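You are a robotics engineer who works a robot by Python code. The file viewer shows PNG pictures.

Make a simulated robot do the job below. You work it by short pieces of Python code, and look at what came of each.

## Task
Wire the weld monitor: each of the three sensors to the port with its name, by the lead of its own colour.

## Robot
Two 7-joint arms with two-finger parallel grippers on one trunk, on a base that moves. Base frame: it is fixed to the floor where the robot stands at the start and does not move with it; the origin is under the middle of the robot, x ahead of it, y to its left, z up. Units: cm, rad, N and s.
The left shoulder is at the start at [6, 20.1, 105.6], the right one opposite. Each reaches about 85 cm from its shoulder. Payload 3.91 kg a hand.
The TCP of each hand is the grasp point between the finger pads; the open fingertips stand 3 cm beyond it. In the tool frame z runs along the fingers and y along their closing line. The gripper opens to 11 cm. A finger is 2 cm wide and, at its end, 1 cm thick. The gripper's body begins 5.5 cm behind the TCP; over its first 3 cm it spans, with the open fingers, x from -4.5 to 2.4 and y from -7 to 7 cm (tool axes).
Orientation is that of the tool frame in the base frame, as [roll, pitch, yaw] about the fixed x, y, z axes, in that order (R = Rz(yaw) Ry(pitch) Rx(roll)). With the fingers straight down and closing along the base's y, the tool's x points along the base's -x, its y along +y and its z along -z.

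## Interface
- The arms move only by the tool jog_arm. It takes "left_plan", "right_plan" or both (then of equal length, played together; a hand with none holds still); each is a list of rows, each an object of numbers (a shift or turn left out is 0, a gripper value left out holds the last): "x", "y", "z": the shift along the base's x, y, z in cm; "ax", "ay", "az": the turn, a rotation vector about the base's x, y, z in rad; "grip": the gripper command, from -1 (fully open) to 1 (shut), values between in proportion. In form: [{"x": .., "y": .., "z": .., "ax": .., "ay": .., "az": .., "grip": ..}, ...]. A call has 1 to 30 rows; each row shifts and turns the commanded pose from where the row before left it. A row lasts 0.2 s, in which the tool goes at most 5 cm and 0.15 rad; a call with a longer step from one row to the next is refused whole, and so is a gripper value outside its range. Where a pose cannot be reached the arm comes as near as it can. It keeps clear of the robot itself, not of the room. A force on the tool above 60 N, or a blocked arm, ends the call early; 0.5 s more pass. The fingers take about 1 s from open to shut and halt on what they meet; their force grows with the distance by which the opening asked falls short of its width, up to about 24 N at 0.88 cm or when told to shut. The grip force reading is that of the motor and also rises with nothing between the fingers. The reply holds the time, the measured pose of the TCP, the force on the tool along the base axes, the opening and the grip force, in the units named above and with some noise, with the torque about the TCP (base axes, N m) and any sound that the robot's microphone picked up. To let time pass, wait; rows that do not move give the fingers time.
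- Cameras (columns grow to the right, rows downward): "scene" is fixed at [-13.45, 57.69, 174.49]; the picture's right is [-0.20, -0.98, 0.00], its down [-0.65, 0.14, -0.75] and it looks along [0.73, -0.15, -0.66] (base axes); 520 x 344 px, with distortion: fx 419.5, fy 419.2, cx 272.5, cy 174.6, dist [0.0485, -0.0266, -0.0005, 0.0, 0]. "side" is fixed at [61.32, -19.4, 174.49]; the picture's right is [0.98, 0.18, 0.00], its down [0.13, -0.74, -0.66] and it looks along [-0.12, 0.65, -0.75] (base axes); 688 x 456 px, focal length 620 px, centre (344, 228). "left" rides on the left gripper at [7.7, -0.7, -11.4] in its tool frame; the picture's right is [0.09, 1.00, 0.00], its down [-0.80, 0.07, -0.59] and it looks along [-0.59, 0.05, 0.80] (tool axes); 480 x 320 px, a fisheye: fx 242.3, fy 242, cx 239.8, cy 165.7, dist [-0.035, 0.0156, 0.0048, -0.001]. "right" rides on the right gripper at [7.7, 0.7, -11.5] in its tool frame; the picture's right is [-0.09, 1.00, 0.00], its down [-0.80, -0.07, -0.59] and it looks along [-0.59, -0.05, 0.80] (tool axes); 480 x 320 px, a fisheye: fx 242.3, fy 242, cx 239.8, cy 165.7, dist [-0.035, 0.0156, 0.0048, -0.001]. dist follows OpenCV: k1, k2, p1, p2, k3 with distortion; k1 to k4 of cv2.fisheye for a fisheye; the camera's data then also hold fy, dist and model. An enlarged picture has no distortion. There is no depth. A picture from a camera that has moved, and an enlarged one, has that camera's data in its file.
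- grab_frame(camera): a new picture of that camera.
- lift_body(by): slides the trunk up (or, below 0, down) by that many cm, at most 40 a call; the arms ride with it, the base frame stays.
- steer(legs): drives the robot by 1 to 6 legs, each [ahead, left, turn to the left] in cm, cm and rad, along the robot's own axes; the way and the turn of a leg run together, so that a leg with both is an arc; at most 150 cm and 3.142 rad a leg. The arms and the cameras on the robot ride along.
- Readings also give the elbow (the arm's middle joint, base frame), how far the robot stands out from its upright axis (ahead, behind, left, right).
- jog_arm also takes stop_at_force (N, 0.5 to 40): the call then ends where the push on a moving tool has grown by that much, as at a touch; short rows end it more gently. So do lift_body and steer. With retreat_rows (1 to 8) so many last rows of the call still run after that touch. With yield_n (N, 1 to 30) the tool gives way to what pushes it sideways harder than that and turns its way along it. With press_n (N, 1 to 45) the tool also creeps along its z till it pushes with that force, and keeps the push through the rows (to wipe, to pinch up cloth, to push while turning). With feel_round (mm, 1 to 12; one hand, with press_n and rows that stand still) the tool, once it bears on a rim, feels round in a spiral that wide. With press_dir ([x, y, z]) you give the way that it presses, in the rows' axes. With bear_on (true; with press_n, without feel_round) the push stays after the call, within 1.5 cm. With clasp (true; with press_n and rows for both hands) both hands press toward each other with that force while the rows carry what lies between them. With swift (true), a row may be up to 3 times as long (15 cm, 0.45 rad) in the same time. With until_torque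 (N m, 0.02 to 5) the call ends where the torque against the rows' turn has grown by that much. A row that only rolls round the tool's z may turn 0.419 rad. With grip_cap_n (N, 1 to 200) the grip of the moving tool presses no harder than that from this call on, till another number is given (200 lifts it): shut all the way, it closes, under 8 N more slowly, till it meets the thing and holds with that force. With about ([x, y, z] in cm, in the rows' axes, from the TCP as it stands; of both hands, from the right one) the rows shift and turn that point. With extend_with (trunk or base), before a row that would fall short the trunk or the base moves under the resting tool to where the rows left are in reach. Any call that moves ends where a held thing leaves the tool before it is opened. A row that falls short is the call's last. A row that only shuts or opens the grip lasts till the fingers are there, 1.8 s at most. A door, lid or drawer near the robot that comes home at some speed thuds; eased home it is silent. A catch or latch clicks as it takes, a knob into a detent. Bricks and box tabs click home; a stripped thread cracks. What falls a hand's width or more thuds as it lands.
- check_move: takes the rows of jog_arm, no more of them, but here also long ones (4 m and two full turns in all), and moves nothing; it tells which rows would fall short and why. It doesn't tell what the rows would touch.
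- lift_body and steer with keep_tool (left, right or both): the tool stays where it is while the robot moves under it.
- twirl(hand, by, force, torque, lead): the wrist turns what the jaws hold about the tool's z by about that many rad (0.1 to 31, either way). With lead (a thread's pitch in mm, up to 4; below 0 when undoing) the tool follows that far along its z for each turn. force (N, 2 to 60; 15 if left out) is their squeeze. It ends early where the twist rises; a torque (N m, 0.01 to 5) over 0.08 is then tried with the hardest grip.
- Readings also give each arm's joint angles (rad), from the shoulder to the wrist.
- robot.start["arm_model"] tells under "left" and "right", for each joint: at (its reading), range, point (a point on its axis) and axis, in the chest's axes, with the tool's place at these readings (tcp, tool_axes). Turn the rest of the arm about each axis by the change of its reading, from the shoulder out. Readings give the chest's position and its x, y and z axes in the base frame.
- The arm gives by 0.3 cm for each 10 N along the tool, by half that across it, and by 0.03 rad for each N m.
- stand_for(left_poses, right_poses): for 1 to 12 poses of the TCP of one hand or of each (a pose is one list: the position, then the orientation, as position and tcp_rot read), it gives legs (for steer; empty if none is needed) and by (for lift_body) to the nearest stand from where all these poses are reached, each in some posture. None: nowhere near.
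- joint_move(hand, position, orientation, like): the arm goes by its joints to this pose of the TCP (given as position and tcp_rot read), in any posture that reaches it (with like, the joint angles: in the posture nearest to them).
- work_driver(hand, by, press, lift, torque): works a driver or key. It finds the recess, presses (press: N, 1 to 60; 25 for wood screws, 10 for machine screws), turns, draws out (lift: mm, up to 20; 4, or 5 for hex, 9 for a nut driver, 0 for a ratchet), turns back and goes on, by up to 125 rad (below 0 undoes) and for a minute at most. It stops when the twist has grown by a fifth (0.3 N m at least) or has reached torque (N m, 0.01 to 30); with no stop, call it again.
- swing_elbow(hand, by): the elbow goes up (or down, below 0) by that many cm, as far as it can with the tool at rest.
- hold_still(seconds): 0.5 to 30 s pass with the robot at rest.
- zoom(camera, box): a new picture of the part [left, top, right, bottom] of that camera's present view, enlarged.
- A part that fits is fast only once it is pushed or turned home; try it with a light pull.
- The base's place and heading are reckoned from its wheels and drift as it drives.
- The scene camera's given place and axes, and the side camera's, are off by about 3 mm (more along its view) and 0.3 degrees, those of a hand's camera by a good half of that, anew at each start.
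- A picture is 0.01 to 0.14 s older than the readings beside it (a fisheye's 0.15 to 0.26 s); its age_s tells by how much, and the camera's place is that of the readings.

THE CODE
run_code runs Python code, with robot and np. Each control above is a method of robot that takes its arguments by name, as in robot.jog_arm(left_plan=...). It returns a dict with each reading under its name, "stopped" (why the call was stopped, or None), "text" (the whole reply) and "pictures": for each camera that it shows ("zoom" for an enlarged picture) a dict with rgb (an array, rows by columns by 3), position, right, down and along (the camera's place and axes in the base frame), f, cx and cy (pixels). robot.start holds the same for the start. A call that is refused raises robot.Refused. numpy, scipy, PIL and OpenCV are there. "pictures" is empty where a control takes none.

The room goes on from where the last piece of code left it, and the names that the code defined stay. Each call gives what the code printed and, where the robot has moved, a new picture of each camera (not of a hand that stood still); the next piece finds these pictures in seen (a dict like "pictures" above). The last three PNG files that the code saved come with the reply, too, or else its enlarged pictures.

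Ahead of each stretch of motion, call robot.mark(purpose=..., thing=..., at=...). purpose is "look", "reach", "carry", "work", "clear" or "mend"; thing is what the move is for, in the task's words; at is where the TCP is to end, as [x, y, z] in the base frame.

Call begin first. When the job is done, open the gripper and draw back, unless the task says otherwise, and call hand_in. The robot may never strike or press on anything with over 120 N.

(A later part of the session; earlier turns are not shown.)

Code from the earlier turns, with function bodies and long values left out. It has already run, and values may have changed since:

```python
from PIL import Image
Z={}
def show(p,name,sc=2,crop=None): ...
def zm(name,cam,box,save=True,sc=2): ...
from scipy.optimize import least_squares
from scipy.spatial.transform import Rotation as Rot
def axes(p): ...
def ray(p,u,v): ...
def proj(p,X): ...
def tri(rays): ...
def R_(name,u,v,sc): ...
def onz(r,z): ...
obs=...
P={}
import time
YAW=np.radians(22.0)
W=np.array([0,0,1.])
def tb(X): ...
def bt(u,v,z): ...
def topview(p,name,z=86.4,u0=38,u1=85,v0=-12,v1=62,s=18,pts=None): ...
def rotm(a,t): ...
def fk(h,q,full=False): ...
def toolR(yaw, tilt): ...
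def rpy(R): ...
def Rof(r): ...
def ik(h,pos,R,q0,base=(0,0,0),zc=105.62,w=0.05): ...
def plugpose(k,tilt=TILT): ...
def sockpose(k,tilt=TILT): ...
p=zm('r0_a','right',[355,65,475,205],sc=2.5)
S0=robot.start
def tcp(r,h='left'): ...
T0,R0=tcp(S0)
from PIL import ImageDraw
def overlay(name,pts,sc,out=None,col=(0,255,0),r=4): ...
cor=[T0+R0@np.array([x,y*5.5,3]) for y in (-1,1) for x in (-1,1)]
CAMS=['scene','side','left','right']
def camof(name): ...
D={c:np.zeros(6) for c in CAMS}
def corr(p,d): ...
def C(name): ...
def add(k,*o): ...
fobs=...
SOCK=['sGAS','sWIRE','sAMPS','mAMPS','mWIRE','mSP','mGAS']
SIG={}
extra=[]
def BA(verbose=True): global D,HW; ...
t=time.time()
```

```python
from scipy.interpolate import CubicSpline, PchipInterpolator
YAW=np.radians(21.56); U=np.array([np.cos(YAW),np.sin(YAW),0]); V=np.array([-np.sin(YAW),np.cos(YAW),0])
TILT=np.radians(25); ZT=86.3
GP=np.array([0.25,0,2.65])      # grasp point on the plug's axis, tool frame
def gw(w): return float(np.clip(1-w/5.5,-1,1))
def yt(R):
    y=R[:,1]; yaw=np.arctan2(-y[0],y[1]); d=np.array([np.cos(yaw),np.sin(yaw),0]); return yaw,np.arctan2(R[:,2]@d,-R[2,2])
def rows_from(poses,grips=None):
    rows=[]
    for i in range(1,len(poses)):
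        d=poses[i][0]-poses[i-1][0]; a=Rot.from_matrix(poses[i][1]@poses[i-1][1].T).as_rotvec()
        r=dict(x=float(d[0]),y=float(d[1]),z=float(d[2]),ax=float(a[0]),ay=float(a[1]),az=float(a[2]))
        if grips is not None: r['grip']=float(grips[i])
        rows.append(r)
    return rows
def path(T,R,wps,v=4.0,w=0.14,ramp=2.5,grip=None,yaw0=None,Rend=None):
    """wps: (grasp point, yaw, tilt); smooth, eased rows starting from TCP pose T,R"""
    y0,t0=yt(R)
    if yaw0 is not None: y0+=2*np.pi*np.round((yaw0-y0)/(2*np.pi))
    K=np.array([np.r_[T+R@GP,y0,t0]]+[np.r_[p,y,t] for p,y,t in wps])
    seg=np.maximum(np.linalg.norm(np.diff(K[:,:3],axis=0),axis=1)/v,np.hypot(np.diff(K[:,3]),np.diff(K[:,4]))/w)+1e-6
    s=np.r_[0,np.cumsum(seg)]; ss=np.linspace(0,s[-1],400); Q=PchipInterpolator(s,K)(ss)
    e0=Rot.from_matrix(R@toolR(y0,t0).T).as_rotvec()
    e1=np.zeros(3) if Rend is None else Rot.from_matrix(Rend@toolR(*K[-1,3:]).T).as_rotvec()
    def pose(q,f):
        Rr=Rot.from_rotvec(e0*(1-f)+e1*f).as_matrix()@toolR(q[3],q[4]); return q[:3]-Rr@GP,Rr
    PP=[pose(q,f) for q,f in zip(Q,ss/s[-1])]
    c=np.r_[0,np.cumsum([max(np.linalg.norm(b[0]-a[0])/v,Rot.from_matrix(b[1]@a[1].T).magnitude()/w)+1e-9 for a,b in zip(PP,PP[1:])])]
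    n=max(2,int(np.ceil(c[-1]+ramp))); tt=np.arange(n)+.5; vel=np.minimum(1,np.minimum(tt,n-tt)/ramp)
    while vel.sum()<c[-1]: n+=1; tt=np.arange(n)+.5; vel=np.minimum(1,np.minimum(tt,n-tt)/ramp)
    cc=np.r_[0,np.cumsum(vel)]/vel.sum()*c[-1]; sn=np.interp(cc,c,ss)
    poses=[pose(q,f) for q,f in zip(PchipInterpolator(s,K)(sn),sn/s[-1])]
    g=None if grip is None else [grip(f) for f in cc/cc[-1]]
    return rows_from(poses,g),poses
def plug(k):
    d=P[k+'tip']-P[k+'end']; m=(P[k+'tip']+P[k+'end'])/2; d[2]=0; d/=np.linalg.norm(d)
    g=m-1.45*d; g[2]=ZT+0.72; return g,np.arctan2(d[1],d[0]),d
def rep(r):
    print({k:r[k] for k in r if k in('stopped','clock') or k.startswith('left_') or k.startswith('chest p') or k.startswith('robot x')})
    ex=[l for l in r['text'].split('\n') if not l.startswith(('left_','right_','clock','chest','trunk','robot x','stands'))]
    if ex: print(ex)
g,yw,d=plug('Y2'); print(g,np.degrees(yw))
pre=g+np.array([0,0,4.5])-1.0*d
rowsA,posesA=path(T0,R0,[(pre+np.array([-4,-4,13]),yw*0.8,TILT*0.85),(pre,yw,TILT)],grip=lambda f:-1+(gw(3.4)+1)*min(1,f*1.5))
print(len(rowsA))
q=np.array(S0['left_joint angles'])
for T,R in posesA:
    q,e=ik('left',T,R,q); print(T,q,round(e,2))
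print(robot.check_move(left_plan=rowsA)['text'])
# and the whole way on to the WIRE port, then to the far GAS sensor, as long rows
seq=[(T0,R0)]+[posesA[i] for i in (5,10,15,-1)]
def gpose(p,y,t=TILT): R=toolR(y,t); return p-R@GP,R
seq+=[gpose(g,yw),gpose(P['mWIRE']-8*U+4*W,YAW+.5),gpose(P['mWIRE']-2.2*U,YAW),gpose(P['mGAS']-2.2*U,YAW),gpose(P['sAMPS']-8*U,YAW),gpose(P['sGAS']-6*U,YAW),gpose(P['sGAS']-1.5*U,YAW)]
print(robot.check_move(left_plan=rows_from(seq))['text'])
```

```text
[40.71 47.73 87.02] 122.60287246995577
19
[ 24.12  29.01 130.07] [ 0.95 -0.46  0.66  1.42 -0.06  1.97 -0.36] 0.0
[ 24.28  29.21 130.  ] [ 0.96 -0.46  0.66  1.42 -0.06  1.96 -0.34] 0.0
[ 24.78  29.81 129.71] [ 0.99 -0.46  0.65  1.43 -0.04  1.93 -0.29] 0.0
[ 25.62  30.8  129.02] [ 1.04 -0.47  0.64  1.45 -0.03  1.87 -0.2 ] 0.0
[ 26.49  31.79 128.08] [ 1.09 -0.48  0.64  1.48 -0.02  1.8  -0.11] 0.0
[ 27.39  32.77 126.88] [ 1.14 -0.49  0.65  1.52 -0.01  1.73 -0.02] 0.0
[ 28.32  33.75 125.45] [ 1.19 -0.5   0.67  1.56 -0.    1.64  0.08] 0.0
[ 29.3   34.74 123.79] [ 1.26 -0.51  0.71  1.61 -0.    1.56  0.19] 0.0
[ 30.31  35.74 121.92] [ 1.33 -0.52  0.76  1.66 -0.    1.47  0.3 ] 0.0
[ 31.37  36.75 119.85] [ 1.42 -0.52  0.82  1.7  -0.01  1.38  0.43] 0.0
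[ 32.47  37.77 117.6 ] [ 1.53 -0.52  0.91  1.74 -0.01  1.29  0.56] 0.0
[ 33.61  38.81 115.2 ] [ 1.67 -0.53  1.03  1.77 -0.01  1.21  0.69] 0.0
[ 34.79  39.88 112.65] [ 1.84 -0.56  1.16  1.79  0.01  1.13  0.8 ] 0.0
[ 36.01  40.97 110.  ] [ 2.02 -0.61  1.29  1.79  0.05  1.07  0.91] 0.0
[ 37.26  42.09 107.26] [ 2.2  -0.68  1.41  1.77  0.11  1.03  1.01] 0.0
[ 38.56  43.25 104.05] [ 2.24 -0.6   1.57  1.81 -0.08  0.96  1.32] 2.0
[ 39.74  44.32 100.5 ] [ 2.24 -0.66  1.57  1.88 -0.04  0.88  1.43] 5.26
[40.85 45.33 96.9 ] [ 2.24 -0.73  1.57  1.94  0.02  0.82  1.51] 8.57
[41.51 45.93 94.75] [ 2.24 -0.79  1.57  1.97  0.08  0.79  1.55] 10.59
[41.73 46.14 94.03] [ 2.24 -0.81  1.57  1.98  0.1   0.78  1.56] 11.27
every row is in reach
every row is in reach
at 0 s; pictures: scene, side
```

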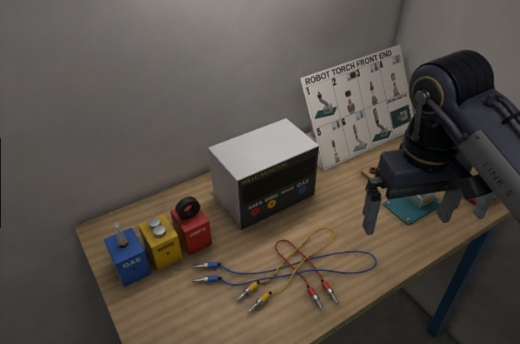

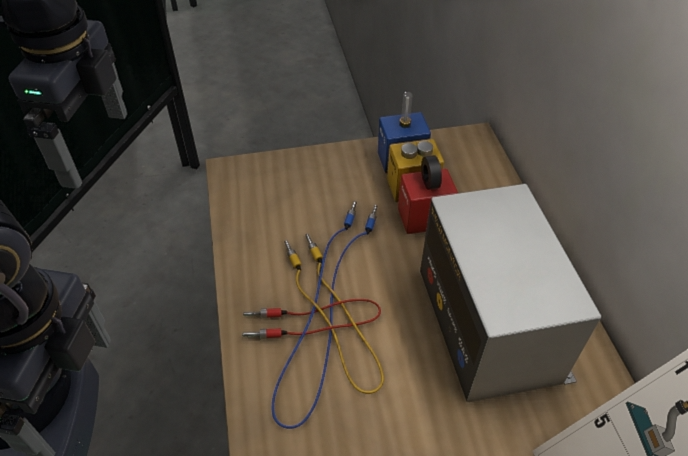

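```python
robot.mark(purpose='reach',thing='yellow lead, near plug',at=[float(x) for x in gpose(g,yw)[0]])
r=robot.jog_arm(left_plan=rowsA); rep(r); print(posesA[-1][0],rpy(posesA[-1][1]))
last=r
```

```text
{'stopped': None, 'clock': 6.9, 'left_position': [41.66, 46.17, 94.16], 'left_tcp_rot': [3.141, 0.437, -1.0], 'left_contact_force': [-0.5, 0.0, 0.6], 'left_torque': [0.01, -0.02, -0.01], 'left_grip_width': 3.37, 'left_gripper_force': 0.0, 'left_joint angles': [0.578, 0.522, 0.305, 1.616, -0.97, 1.26, 2.311], 'left_elbow': [20.12, 38.55, 129.94], 'robot x, y, heading': [-0.1, -0.01, 0.002], 'chest position': [0.15, 0.12, 105.6]}
["left joints allow a turn about the tool's z of: [5.411, -0.698]"]
[41.73 46.14 94.03] [3.141592653589793, 0.43633231299858233, -1.001768856586353]
at 7 s; pictures: scene, left, side
```

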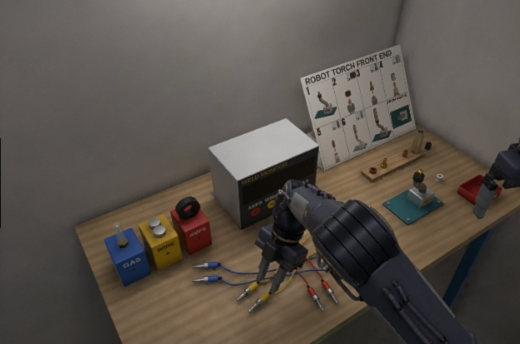

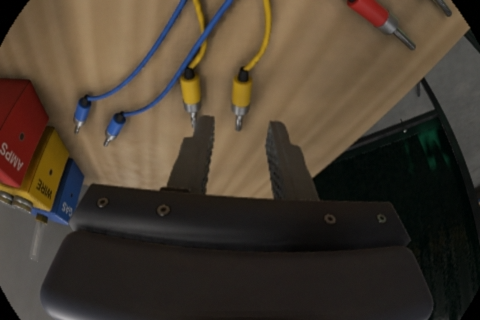

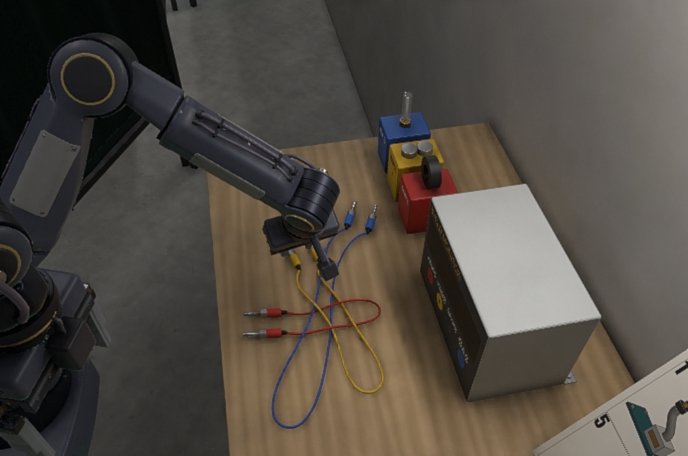

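```python
T1,R1=tcp(last)
def cor(T,R,w): return [T+R@np.array([x,y*(w/2+0.08),3]) for y in (-1,1) for x in (-1,1)]
def ov(name,pts,sc,r=3):
    p=C(name); im=Image.fromarray(p['rgb']); im=im.resize((int(im.width*sc),int(im.height*sc)),Image.LANCZOS); d=ImageDraw.Draw(im)
    Q=proj(p,np.array(pts))*sc
    for q in Q: d.ellipse([q[0]-r,q[1]-r,q[0]+r,q[1]+r],outline=(0,255,0))
    im.save(f'p/{name}.png'); return Q
zm('l1_a','left',[170,55,295,180],save=False); print(ov('l1_a',[P[k] for k in('Y1tip','Y1end','Y2tip','Y2end')]+cor(T1,R1,3.37),2.5))
zm('l1_b','left',[0,85,130,215],save=False); print(ov('l1_b',[P[k] for k in('B1tip','B1end','B2tip','B2end','sAMPS','sWIRE','sGAS')],2.5))
zm('sc1_a','scene',[225,255,315,315],save=False); print(ov('sc1_a',[P[k] for k in('Y1tip','Y1end','Y2tip','Y2end')]+cor(T1,R1,3.37),2.5))
```

```text
[[ 318.92  741.72]
 [ 256.63  171.66]
 [ 696.05  766.32]
 [ 777.51  211.36]
 [ 509.79  884.14]
 [ 521.07  649.54]
 [ 954.73  918.49]
 [1000.17  689.17]]
[[ 884.56  553.5 ]
 [ 939.07  378.31]
 [1077.81  625.56]
 [1164.64  480.09]
 [ 403.9   540.31]
 [ 693.75  751.3 ]
 [ 850.36  865.95]]
[[165.85 650.88]
 [491.44 386.18]
 [339.88 813.3 ]
 [665.41 536.42]
 [477.05 392.93]
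 [559.63 356.05]
 [632.   530.43]
 [713.75 490.67]]
at 7 s; pictures: l1_a.png, l1_b.png, sc1_a.png
```

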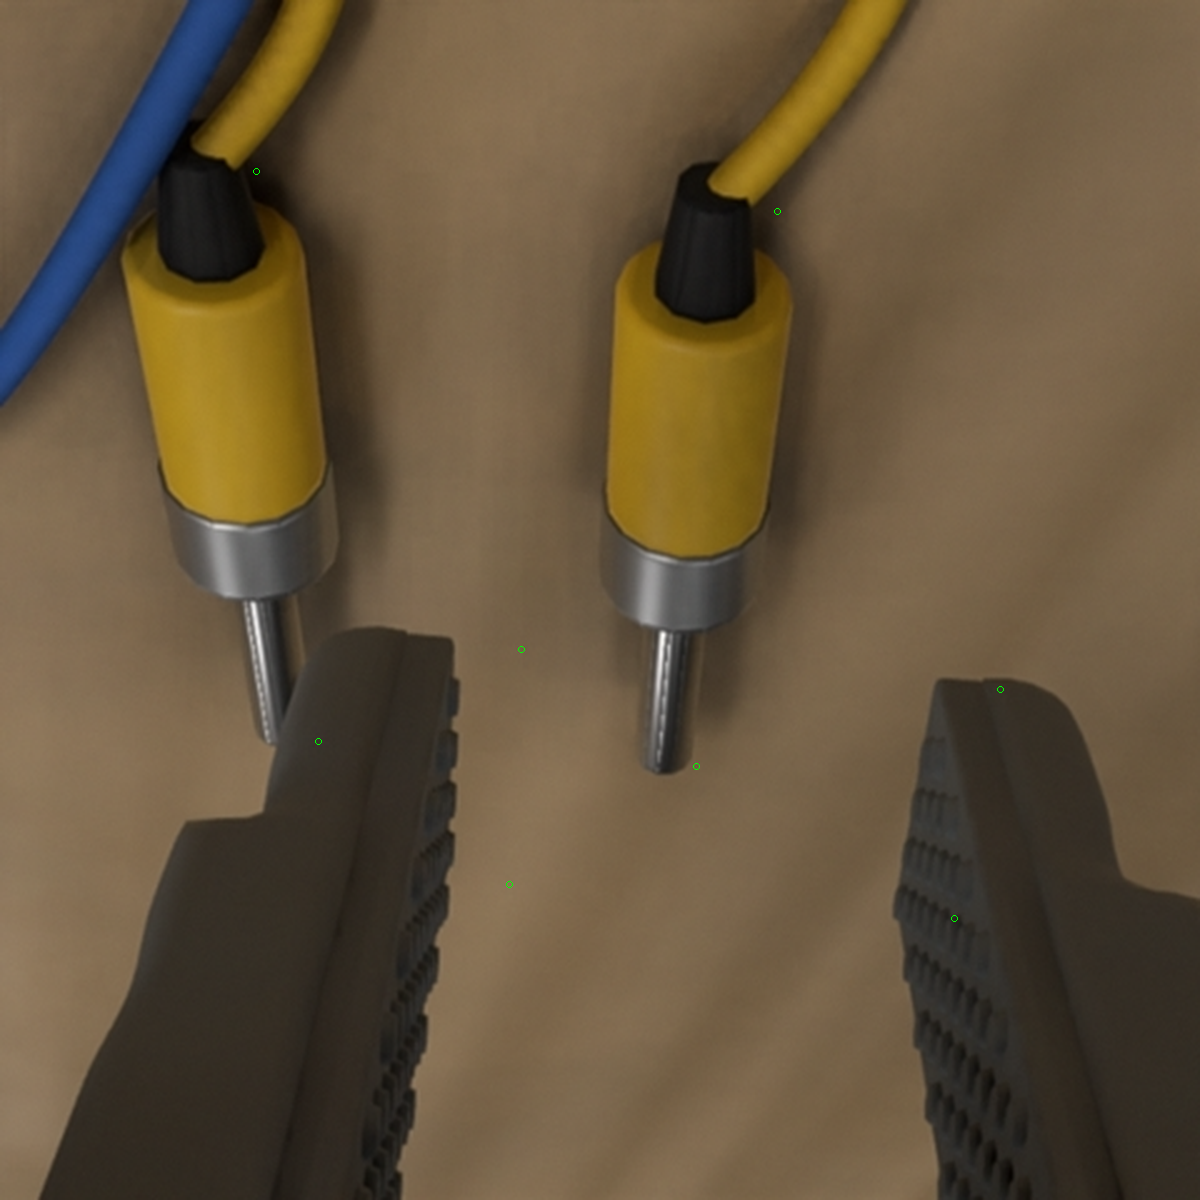

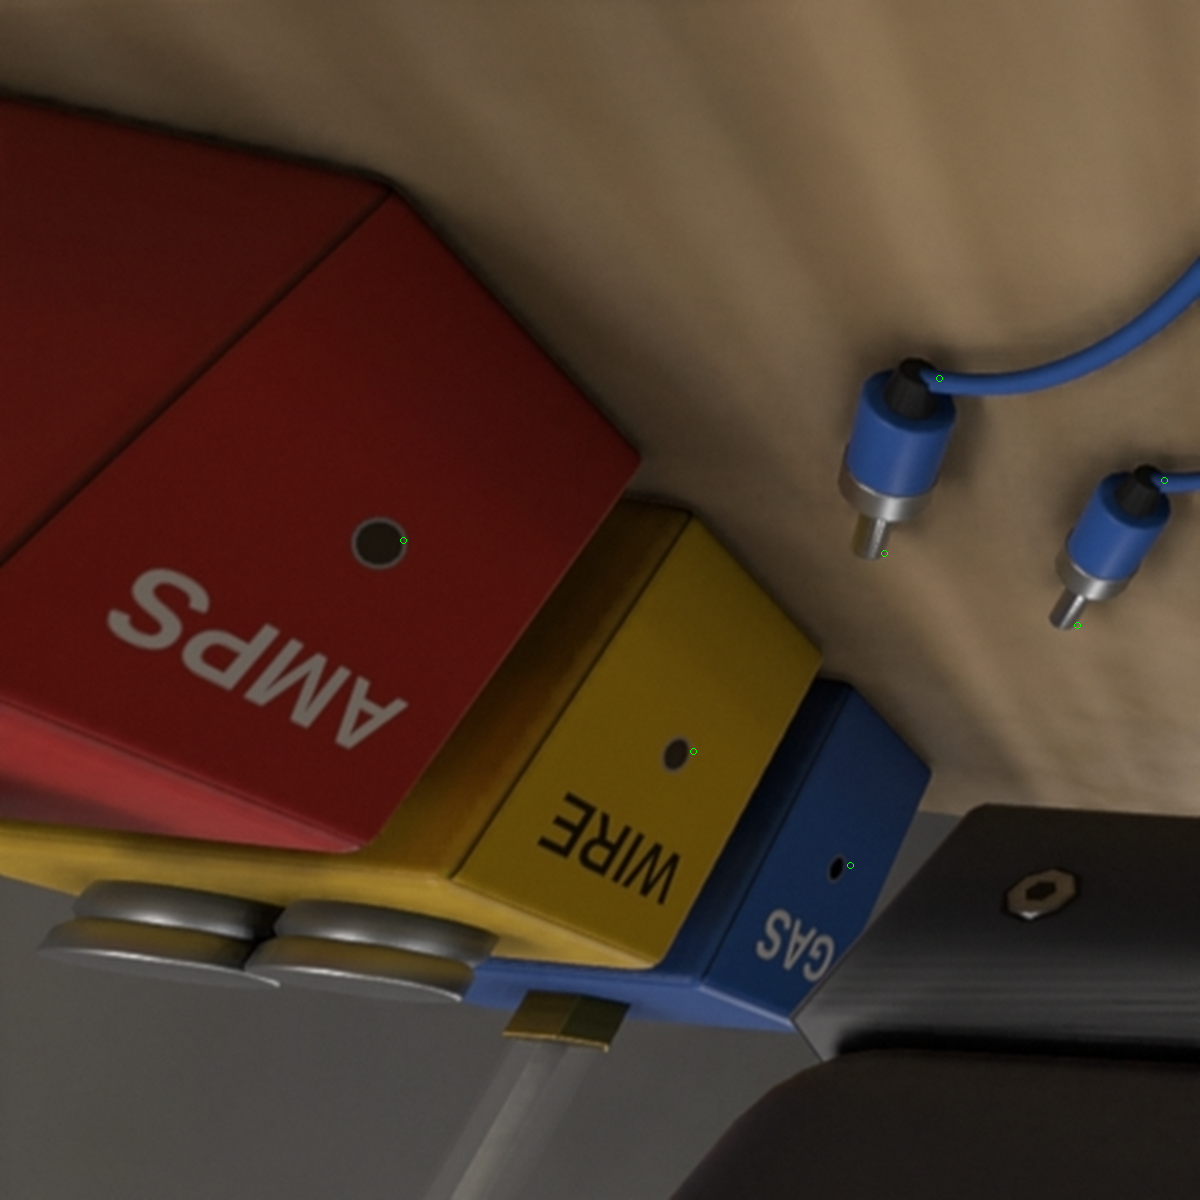

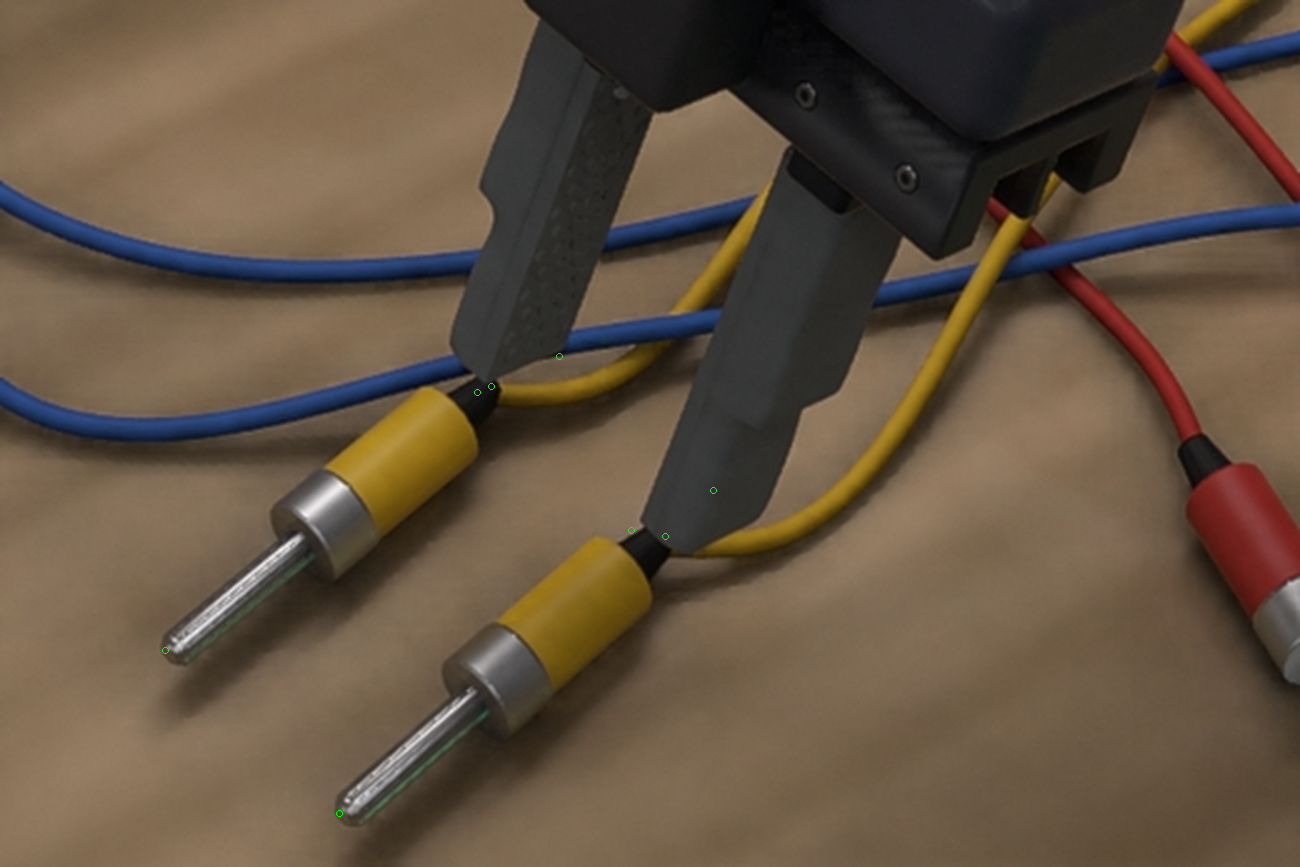

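```python
np.set_printoptions(precision=3)
for nm,T,R in [('l0_f1',T0,R0),('l0_f2',T0,R0),('l0_a',T0,R0),('l1_a',T1,R1),('l1_b',T1,R1)]:
    p=Z[nm]; print(nm,R.T@(p['position']-T),(R.T@axes(p)).T.ravel(),p['f'],p['cx'],p['cy'])
p=seen['left']; print(R1.T@(p['position']-T1),(R1.T@axes(p)).T.ravel())
print(proj(Z['l1_a'],np.array(cor(T1,R1,3.37)))*2.5)
f=robot.grab_frame(camera='left'); print(f['text'],f.keys())
p=f['pictures']['left']; print(R1.T@(p['position']-T1))
Z['l1_full']=p; print(ov('l1_full',cor(T1,R1,3.37),2.5))
Z['l0_full']=S0['pictures']['left']; print(ov('l0_full',cor(T0,R0,11),2.5))
```

```text
l0_f1 [  7.708  -0.531 -11.467] [ 0.089  0.996 -0.002 -0.802  0.071 -0.593 -0.591  0.054  0.805] 1555.7 873.0 498.1
l0_f2 [  7.708  -0.531 -11.467] [ 0.089  0.996 -0.002 -0.802  0.071 -0.593 -0.591  0.054  0.805] 1578.1 -401.6 428.9
l0_a [  7.708  -0.531 -11.467] [ 0.089  0.996 -0.002 -0.802  0.071 -0.593 -0.591  0.054  0.805] 997.0 42.4 469.5
l1_a [  7.814  -0.978 -11.443] [ 0.088  0.996  0.002 -0.801  0.072 -0.594 -0.592  0.051  0.804] 834.1 269.4 428.5
l1_b [  7.814  -0.978 -11.443] [ 0.088  0.996  0.002 -0.801  0.072 -0.594 -0.592  0.051  0.804] 400.5 676.5 287.3
[  7.814  -0.978 -11.443] [ 0.088  0.996  0.002 -0.801  0.072 -0.594 -0.592  0.051  0.804]
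[[482.673 875.251]
 [491.811 646.365]
 [916.654 908.623]
 [958.229 684.852]]
taken dict_keys(['stopped', 'text', 'taken', 'pictures'])
[  7.814  -0.978 -11.443]
[[552.191 360.245]
 [555.951 293.919]
 [680.497 370.309]
 [692.442 305.679]]
[[399.093 347.948]
 [393.472 282.76 ]
 [792.686 377.609]
 [810.519 316.289]]
at 7 s; pictures: l1_full.png, l0_full.png
```

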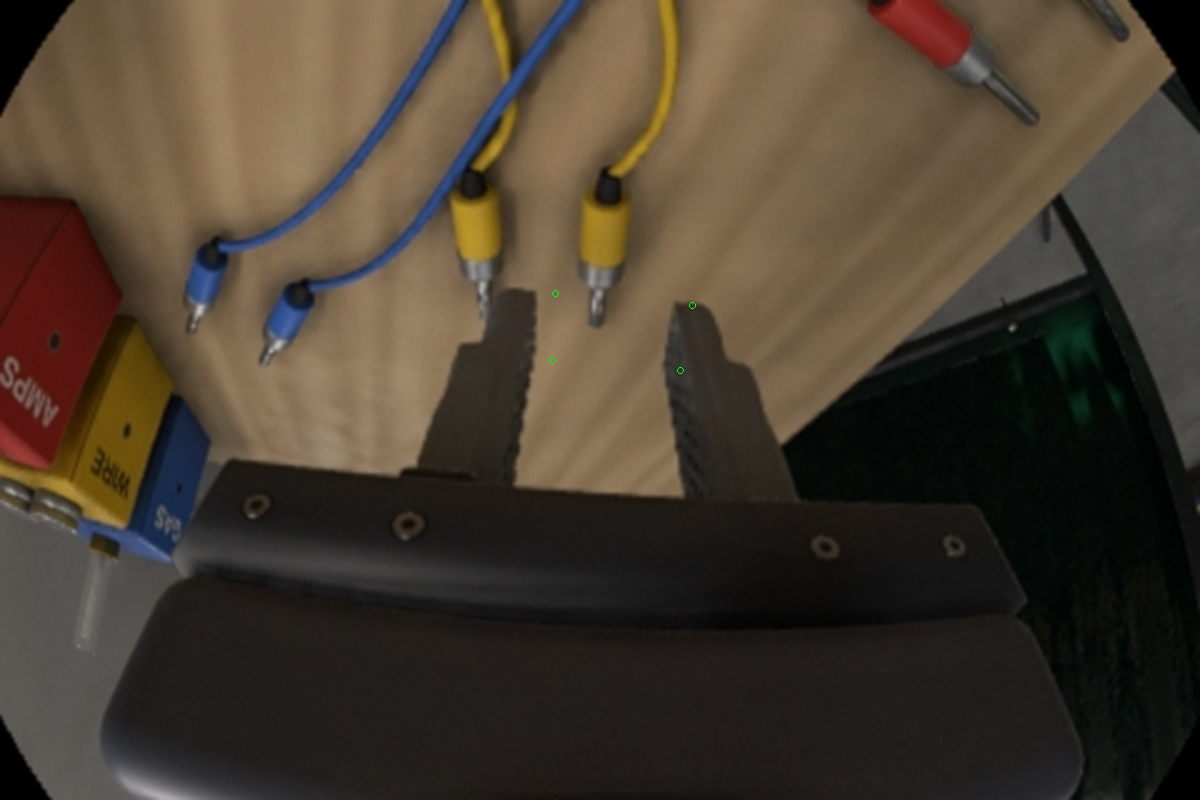

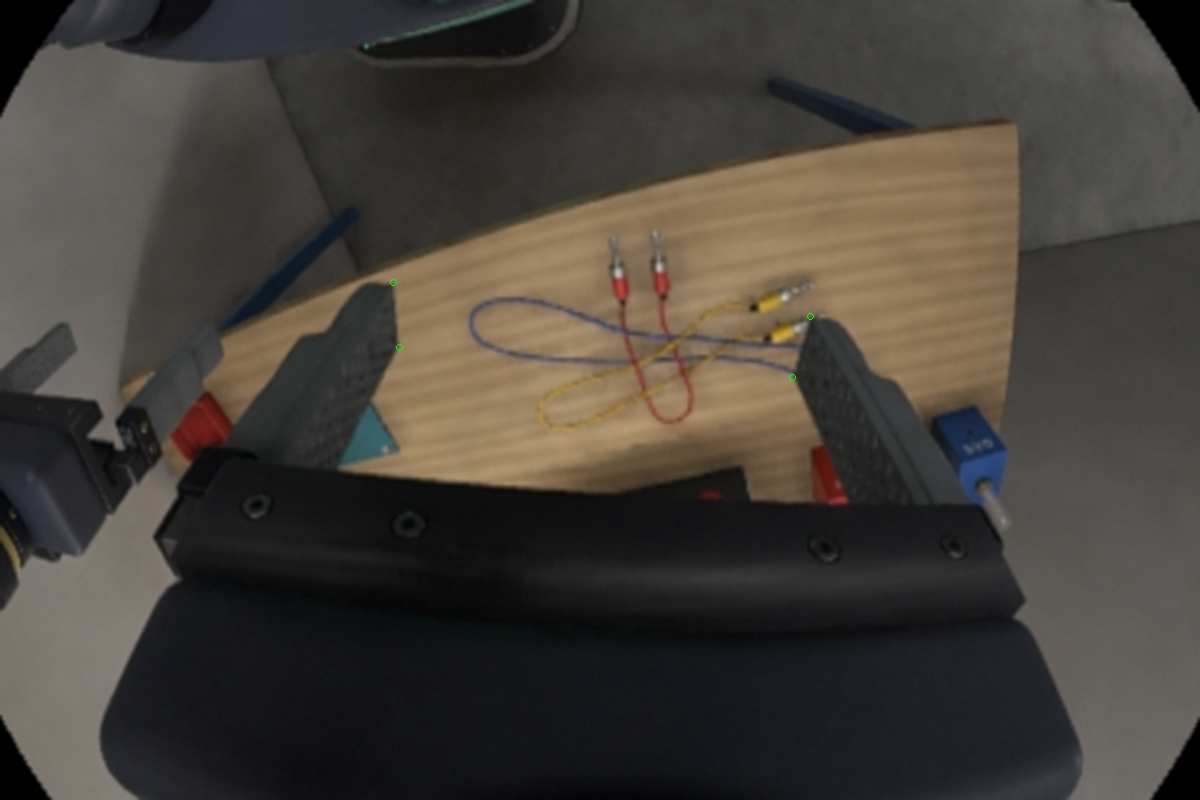

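```python
def fkb(r):
    T,R=fk('left',np.array(r['left_joint angles'])); A=np.array(r['chest axes']).T
    return np.array(r['chest position'])+A@T, A@R
for r_ in (S0,last):
    T,R=fkb(r_); print(T,tcp(r_)[0],Rot.from_matrix(R@tcp(r_)[1].T).as_rotvec())
MP=np.array([7.7,-0.7,-11.4]); MA=R0.T@axes(Z['l0_a'])
GIVEN={}
def tie(name,T,R):
    p=Z[name]; GIVEN.setdefault(name,(np.array(p['position']),axes(p)))
    p['position']=T+R@MP; A=R@MA; p['right'],p['down'],p['along']=A.T
for k in Z:
    if k.startswith('l0_'): tie(k,T0,R0)
    if k.startswith('l1_'): tie(k,T1,R1)
add('sAMPS',('l1_b',379,543,2.5)); add('sWIRE',('l1_b',676,754,2.5)); add('sGAS',('l1_b',836,868,2.5))
add('Y2end',('l1_a',715,183,2.5)); add('Y2tip',('l1_a',665,765,2.5)); add('Y1end',('l1_a',203,146,2.5))
add('B1end',('l1_b',913,372,2.5)); add('B2end',('l1_b',1146,477,2.5)); add('B1tip',('l1_b',868,552,2.5)); add('B2tip',('l1_b',1062,624,2.5))
add('amps_br',('l1_b',391,189,2.5)); add('amps_bl',('l1_b',642,460,2.5))
fobs+=[('l1_a',T1,R1,1,-1,3.37/2,454,636,2.5),('l1_a',T1,R1,1,1,3.37/2,938,678,2.5),('l1_a',T1,R1,-1,1,3.37/2,898,910,2.5),
       ('sc1_a',T1,R1,-1,-1,3.37/2,488,380,2.5),('sc1_a',T1,R1,1,-1,3.37/2,566,343,2.5)]
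D['left']=np.zeros(6)
np.set_printoptions(precision=2); s=BA()
```

```text
[ 23.952  29.052 130.179] [ 24.12  29.01 130.07] [ 0.002 -0.     0.001]
[41.62  46.191 94.268] [41.66 46.17 94.16] [-0.    -0.001  0.001]
   Y1end l1_a [-0.02  0.13]
   Y2end l1_a [0.01 0.12]
  finger l0_f1 [0.   0.05]
  finger l0_f1 [-0.01 -0.02]
  finger l0_f2 [-0.02  0.05]
  finger l0_f2 [ 0.01 -0.01]
  finger side_f [ 0.04 -0.  ]
  finger side_f [-0.01 -0.01]
  finger l1_a [0.04 0.  ]
  finger l1_a [ 0.01 -0.02]
  finger l1_a [-0.   -0.02]
  finger sc1_a [-0.06  0.02]
  finger sc1_a [0.01 0.02]
hw,zs,zt,uf,yaw 0.06674285006103942 90.9442506369848 86.2357856605434 76.90188573836261 21.688759023004152
scene [-0.09  0.19 -0.16] [ 0.14  0.31 -0.09]
side [ 0.32 -0.01  0.57] [-0.08  0.   -0.04]
left [-0.1  -0.05  0.43] [ 0.15 -0.03 -0.02]
right [-0.27 -0.06 -0.07] [-0.07  0.09 -0.2 ]
sGAS [52.07 77.15 90.93] [76.78 52.62 90.93] [0.06 0.06 0.05]
sWIRE [55.21 69.26 90.94] [76.8  44.13 90.94] [0.06 0.06 0.05]
sAMPS [58.35 61.39 90.97] [76.83 35.65 90.97] [0.05 0.05 0.04]
mAMPS [64.64 45.59 90.95] [76.87 18.65 90.95] [0.06 0.05 0.05]
mWIRE [66.58 40.69 90.95] [76.87 13.37 90.95] [0.06 0.06 0.05]
mSP [68.57 35.67 90.94] [76.88  7.98 90.94] [0.06 0.06 0.05]
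mGAS [70.53 30.74 90.94] [76.89  2.67 90.94] [0.07 0.07 0.05]
mon_bl [63.   50.06 86.25] [76.98 23.41 86.25] [0.08 0.08 0.08]
mon_br [72.44 26.35 86.18] [77.05 -2.11 86.18] [0.1  0.09 0.1 ]
mon_tr [ 72.55  26.34 104.73] [ 77.15  -2.16 104.73] [0.1  0.09 0.09]
mon_tl [ 63.06  49.99 104.77] [ 77.02  23.32 104.77] [0.09 0.08 0.08]
mon_tlb [ 77.66  55.91 104.71] [ 92.77  23.46 104.71] [0.11 0.1  0.09]
mon_trb [ 87.03  32.1  104.74] [ 92.73  -2.13 104.74] [0.11 0.11 0.08]
amps_br [59.71 58.34 86.23] [76.97 32.32 86.23] [0.07 0.08 0.08]
amps_bl [57.26 64.47 86.21] [76.94 38.92 86.21] [0.06 0.09 0.07]
amps_tr [59.68 58.32 95.42] [76.94 32.31 95.42] [0.09 0.08 0.11]
gas_bl [50.99 80.26 86.22] [76.91 55.91 86.22] [0.09 0.1  0.1 ]
gas_br [53.44 74.08 86.32] [76.93 49.26 86.32] [0.09 0.09 0.1 ]
gas_tip [ 56.29  78.79 102.01] [ 81.31  52.59 102.01] [0.09 0.09 0.08]
B1tip [52.96 64.05 86.89] [72.79 40.1  86.89] [0.06 0.07 0.06]
B1end [52.42 56.82 86.75] [69.63 33.58 86.75] [0.05 0.08 0.07]
B2tip [48.81 64.41 86.91] [69.06 41.97 86.91] [0.05 0.07 0.07]
B2end [48.33 57.09 86.75] [65.93 35.33 86.75] [0.05 0.07 0.07]
Y1tip [41.28 54.42 86.92] [58.38 35.44 86.92] [0.05 0.06 0.07]
Y1end [45.21 48.31 86.82] [59.8  28.31 86.82] [0.04 0.05 0.07]
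Y2tip [37.81 52.08 86.93] [54.31 34.54 86.93] [0.04 0.05 0.06]
Y2end [41.8  46.04 86.76] [55.79 27.46 86.76] [0.04 0.05 0.07]
R1tip [34.66 35.18 86.84] [45.17 19.98 86.84] [0.04 0.05 0.08]
R1end [41.78 36.92 86.73] [52.43 18.98 86.73] [0.05 0.05 0.08]
R2tip [35.64 31.29 86.85] [44.64 16.   86.85] [0.05 0.04 0.08]
R2end [42.76 33.05 86.7 ] [51.91 15.02 86.7 ] [0.05 0.05 0.09]
at 7 s; pictures: none, as the robot has not moved
```

```python
YAW=np.radians(21.69); U=np.array([np.cos(YAW),np.sin(YAW),0]); V=np.array([-np.sin(YAW),np.cos(YAW),0])
ZT=86.14
g,yw,d=plug('Y2'); print(g,np.degrees(yw))
cmdT,cmdR=posesA[-1]
Tm=(T1+cmdT)/2
rows,ps=path(T1,R1,[(g+np.array([0,0,1.5]),yw,TILT),(g,yw,TILT)],v=0.9,ramp=1.5)
print(len(rows),ps[-1][0])
r=robot.jog_arm(left_plan=rows,stop_at_force=3); rep(r); last=r
T2,R2=tcp(r); print('GP',T2+R2@GP)
zm('l2_a','left',[190,70,290,170],save=False); tie('l2_a',T2,R2); print(ov('l2_a',[P[k] for k in('Y2tip','Y2end')]+[g]+cor(T2,R2,3.37),2))
zm('sc2_a','scene',[225,260,315,320],save=False); print(ov('sc2_a',[P[k] for k in('Y2tip','Y2end')]+cor(T2,R2,3.37),2.5))
```

```text
[40.6  47.85 86.86] 123.39690952150484
8 [41.1  47.11 89.37]
{'stopped': None, 'clock': 9.4, 'left_position': [41.01, 47.11, 89.25], 'left_tcp_rot': [3.138, 0.436, -0.993], 'left_contact_force': [-0.4, 0.1, -0.4], 'left_torque': [-0.03, -0.02, -0.03], 'left_grip_width': 3.37, 'left_gripper_force': 0.1, 'left_joint angles': [0.625, 0.604, 0.29, 1.644, -1.037, 1.168, 2.375], 'left_elbow': [21.97, 40.17, 128.1], 'robot x, y, heading': [-0.1, -0.01, 0.002], 'chest position': [0.15, 0.13, 105.62]}
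["left joints allow a turn about the tool's z of: [5.411, -0.698]"]
GP [40.51 47.85 86.74]
[[438.6  958.39]
 [511.81 394.07]
 [483.36 617.27]
 [245.06 715.61]
 [252.36 469.97]
 [708.4  750.91]
 [751.36 511.05]]
[[343.1  741.2 ]
 [663.81 465.86]
 [440.09 527.59]
 [520.6  488.21]
 [591.13 663.93]
 [670.83 621.72]]
at 9 s; pictures: scene, left, side, l2_a.png, sc2_a.png
```

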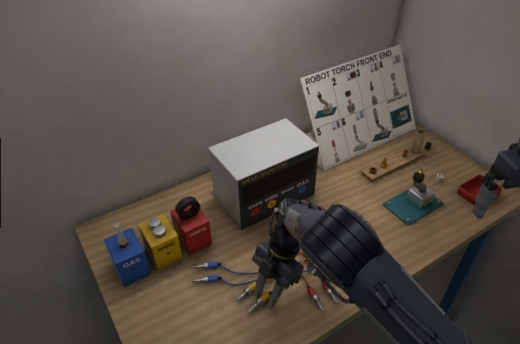

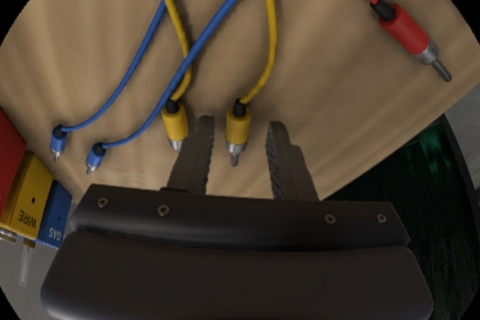

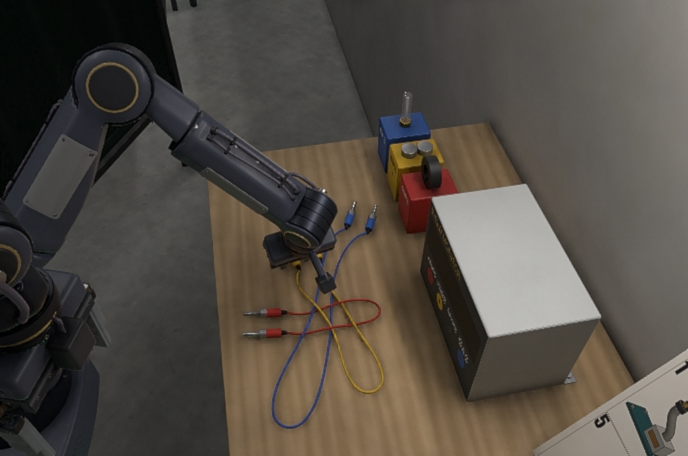

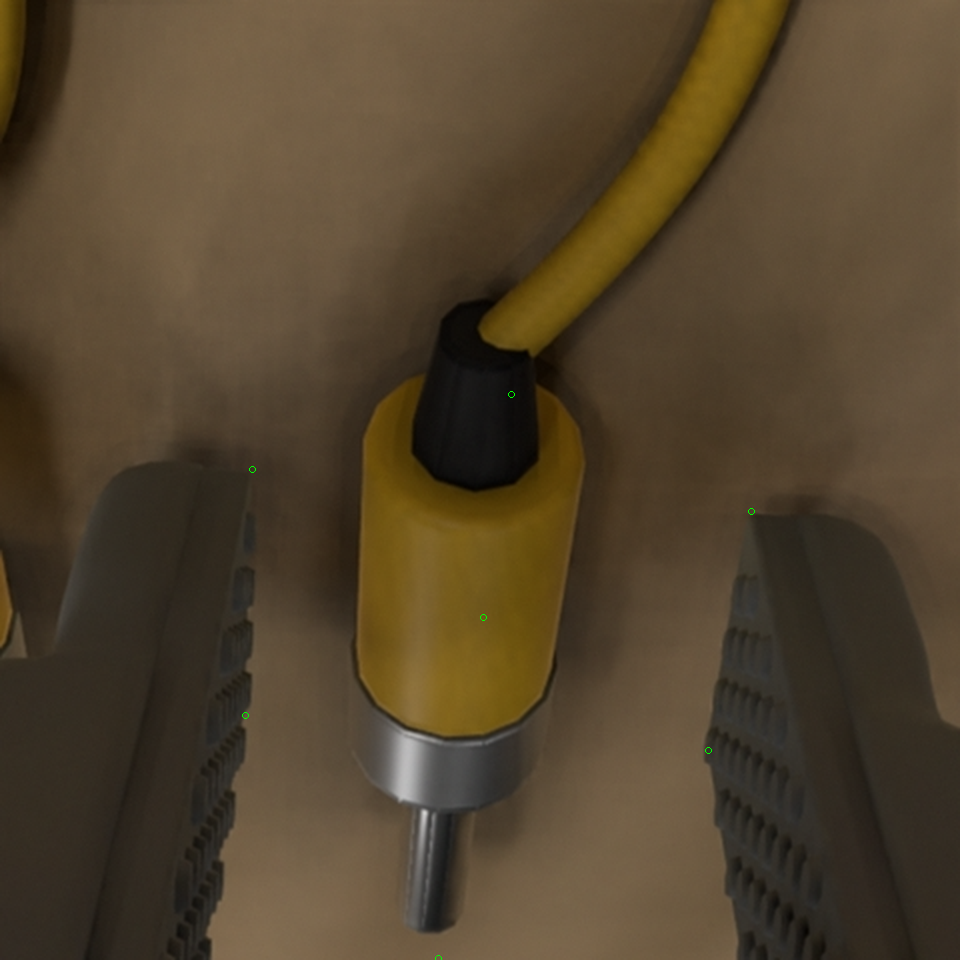

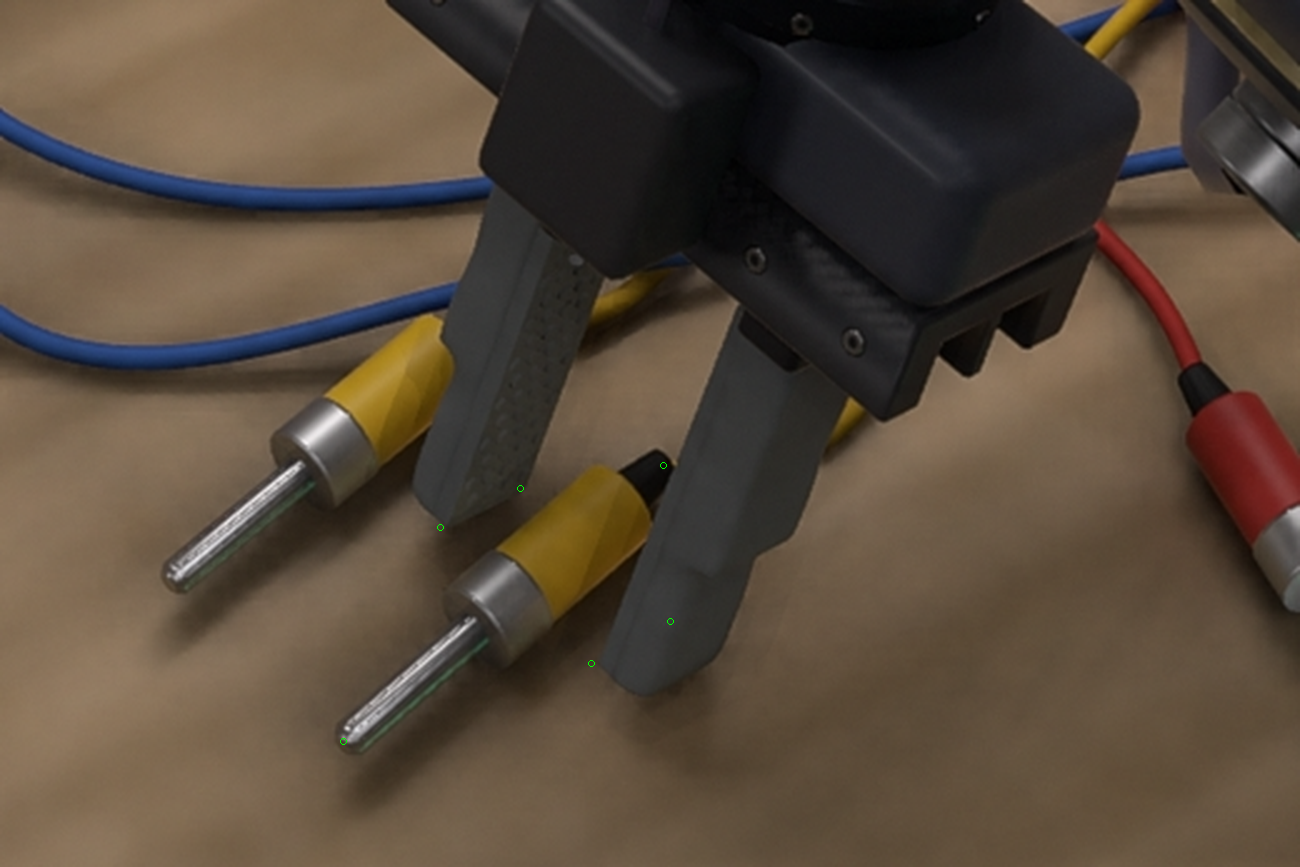

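```python
np.set_printoptions(precision=3)
LOG=[(S0,'l0_a')]
print('FK',fkb(last)[0],'read',T2,'cam',GIVEN['l2_a'][0]-GIVEN['l2_a'][1]@MA.T@MP, Rot.from_matrix(GIVEN['l2_a'][1]@MA.T@R2.T).as_rotvec(),Rot.from_matrix(fkb(last)[1]@R2.T).as_rotvec())
for nm,T,R in [('l0_a',T0,R0),('l1_a',T1,R1)]: print(T,GIVEN[nm][0]-GIVEN[nm][1]@MA.T@MP)
print('cmd',posesA[-1][0], posesA[-1][0]+ps[-1][0]-ps[0][0])
print(last['text'])
zm('side2_a','side',[250,200,380,290],save=False); print(ov('side2_a',[P[k] for k in('Y2tip','Y2end')]+cor(T2,R2,3.37),2))
```

```text
FK [40.897 47.064 89.416] read [41.01 47.11 89.25] cam [41.221 47.042 89.452] [ 0.003 -0.     0.   ] [0.    0.    0.001]
[ 24.12  29.01 130.07] [ 24.112  29.179 130.137]
[41.66 46.17 94.16] [41.99  46.254 94.168]
cmd [41.728 46.135 94.027] [41.164 47.072 89.235]
clock: 9.4
left_position: [41.01, 47.11, 89.25]
left_tcp_rot: [3.138, 0.436, -0.993]
left_contact_force: [-0.4, 0.1, -0.4]
left_torque: [-0.03, -0.02, -0.03]
left_grip_width: 3.37
left_gripper_force: 0.1
left_joint angles: [0.625, 0.604, 0.29, 1.644, -1.037, 1.168, 2.375]
left_elbow: [21.97, 40.17, 128.1]
right_position: [30.61, 3.9, 120.96]
right_tcp_rot: [-3.141, -0.001, 3.141]
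right_contact_force: [0.4, -0.8, -0.6]
right_torque: [0.01, -0.01, -0.03]
right_grip_width: 10.99
right_gripper_force: 0.1
right_joint angles: [-1.066, 0.361, -0.15, 1.408, -0.157, 1.656, 0.927]
right_elbow: [11.65, -20.98, 138.78]
left joints allow a turn about the tool's z of: [5.411, -0.698]
trunk travel left (down, up): [-50.0, 9.0]
robot x, y, heading: [-0.1, -0.01, 0.002]
stands out: [51.1, 28.7, 50.3, 29.5]
chest position: [0.15, 0.13, 105.62]
chest axes: [[1.0, 0.0, -0.0016], [0.0, 1.0, -0.0012], [0.0016, 0.0012, 1.0]]
[[389.151 412.   ]
 [528.488 707.499]
 [548.634 529.45 ]
 [586.28  631.993]
 [362.092 588.995]
 [399.252 692.644]]
at 9 s; pictures: side2_a.png
```

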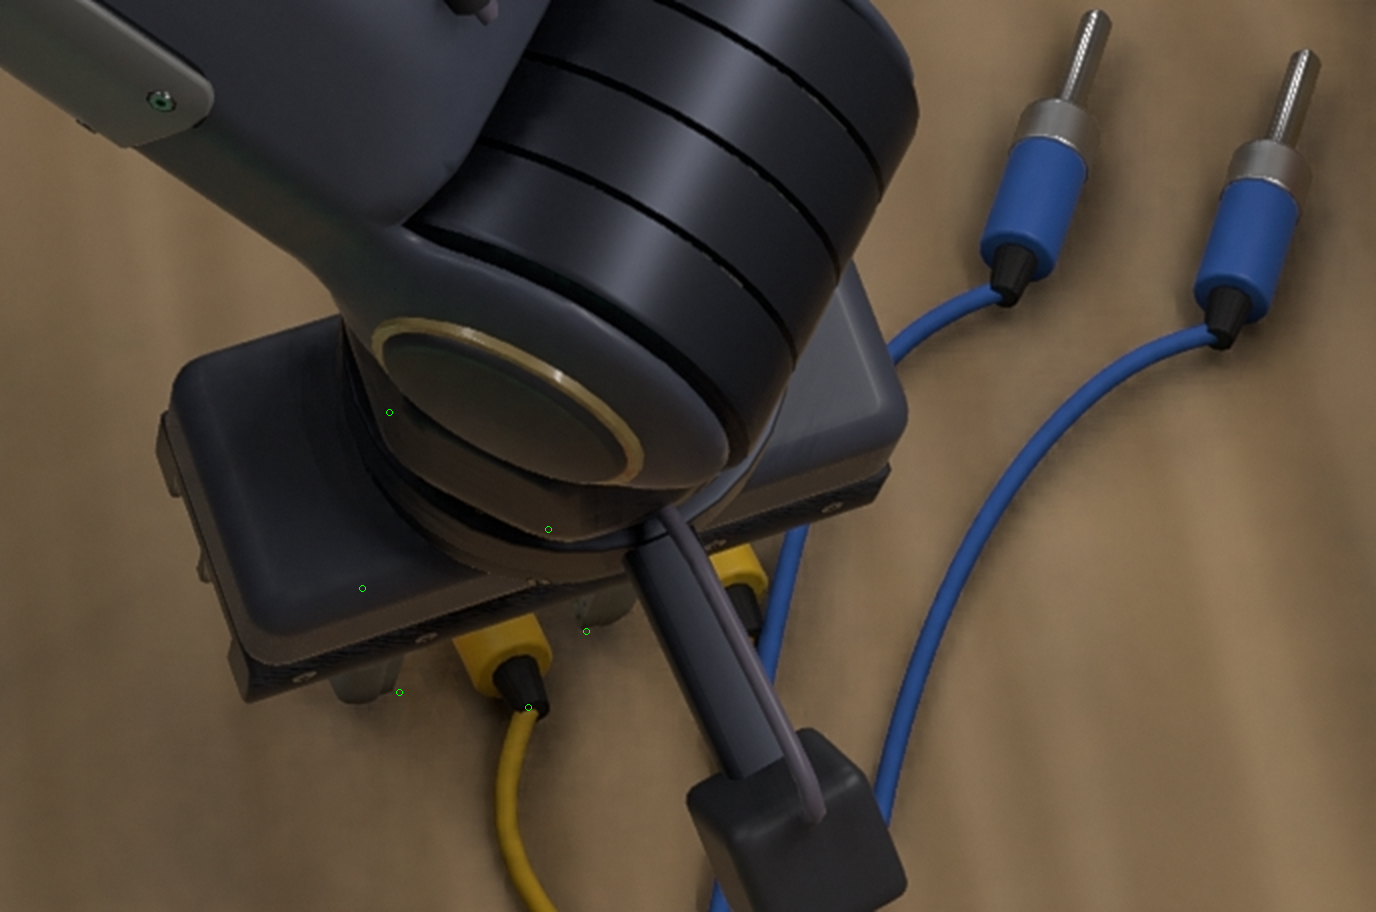

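```python
zm('l3_a','left',[190,70,290,170],save=False); print(Z['l3_a']['position'],GIVEN['l2_a'][0],Z['l3_a']['age_s']); tie('l3_a',T2,R2); print(ov('l3_a',[P[k] for k in('Y2tip','Y2end')]+[g]+cor(T2,R2,3.37),2))
```

```text
[48.28 37.55 96.51] [48.28 37.55 96.51] 0.223
[[438.599 958.387]
 [511.813 394.07 ]
 [483.362 617.269]
 [245.055 715.608]
 [252.356 469.972]
 [708.403 750.909]
 [751.363 511.046]]
at 9 s; pictures: l3_a.png
```

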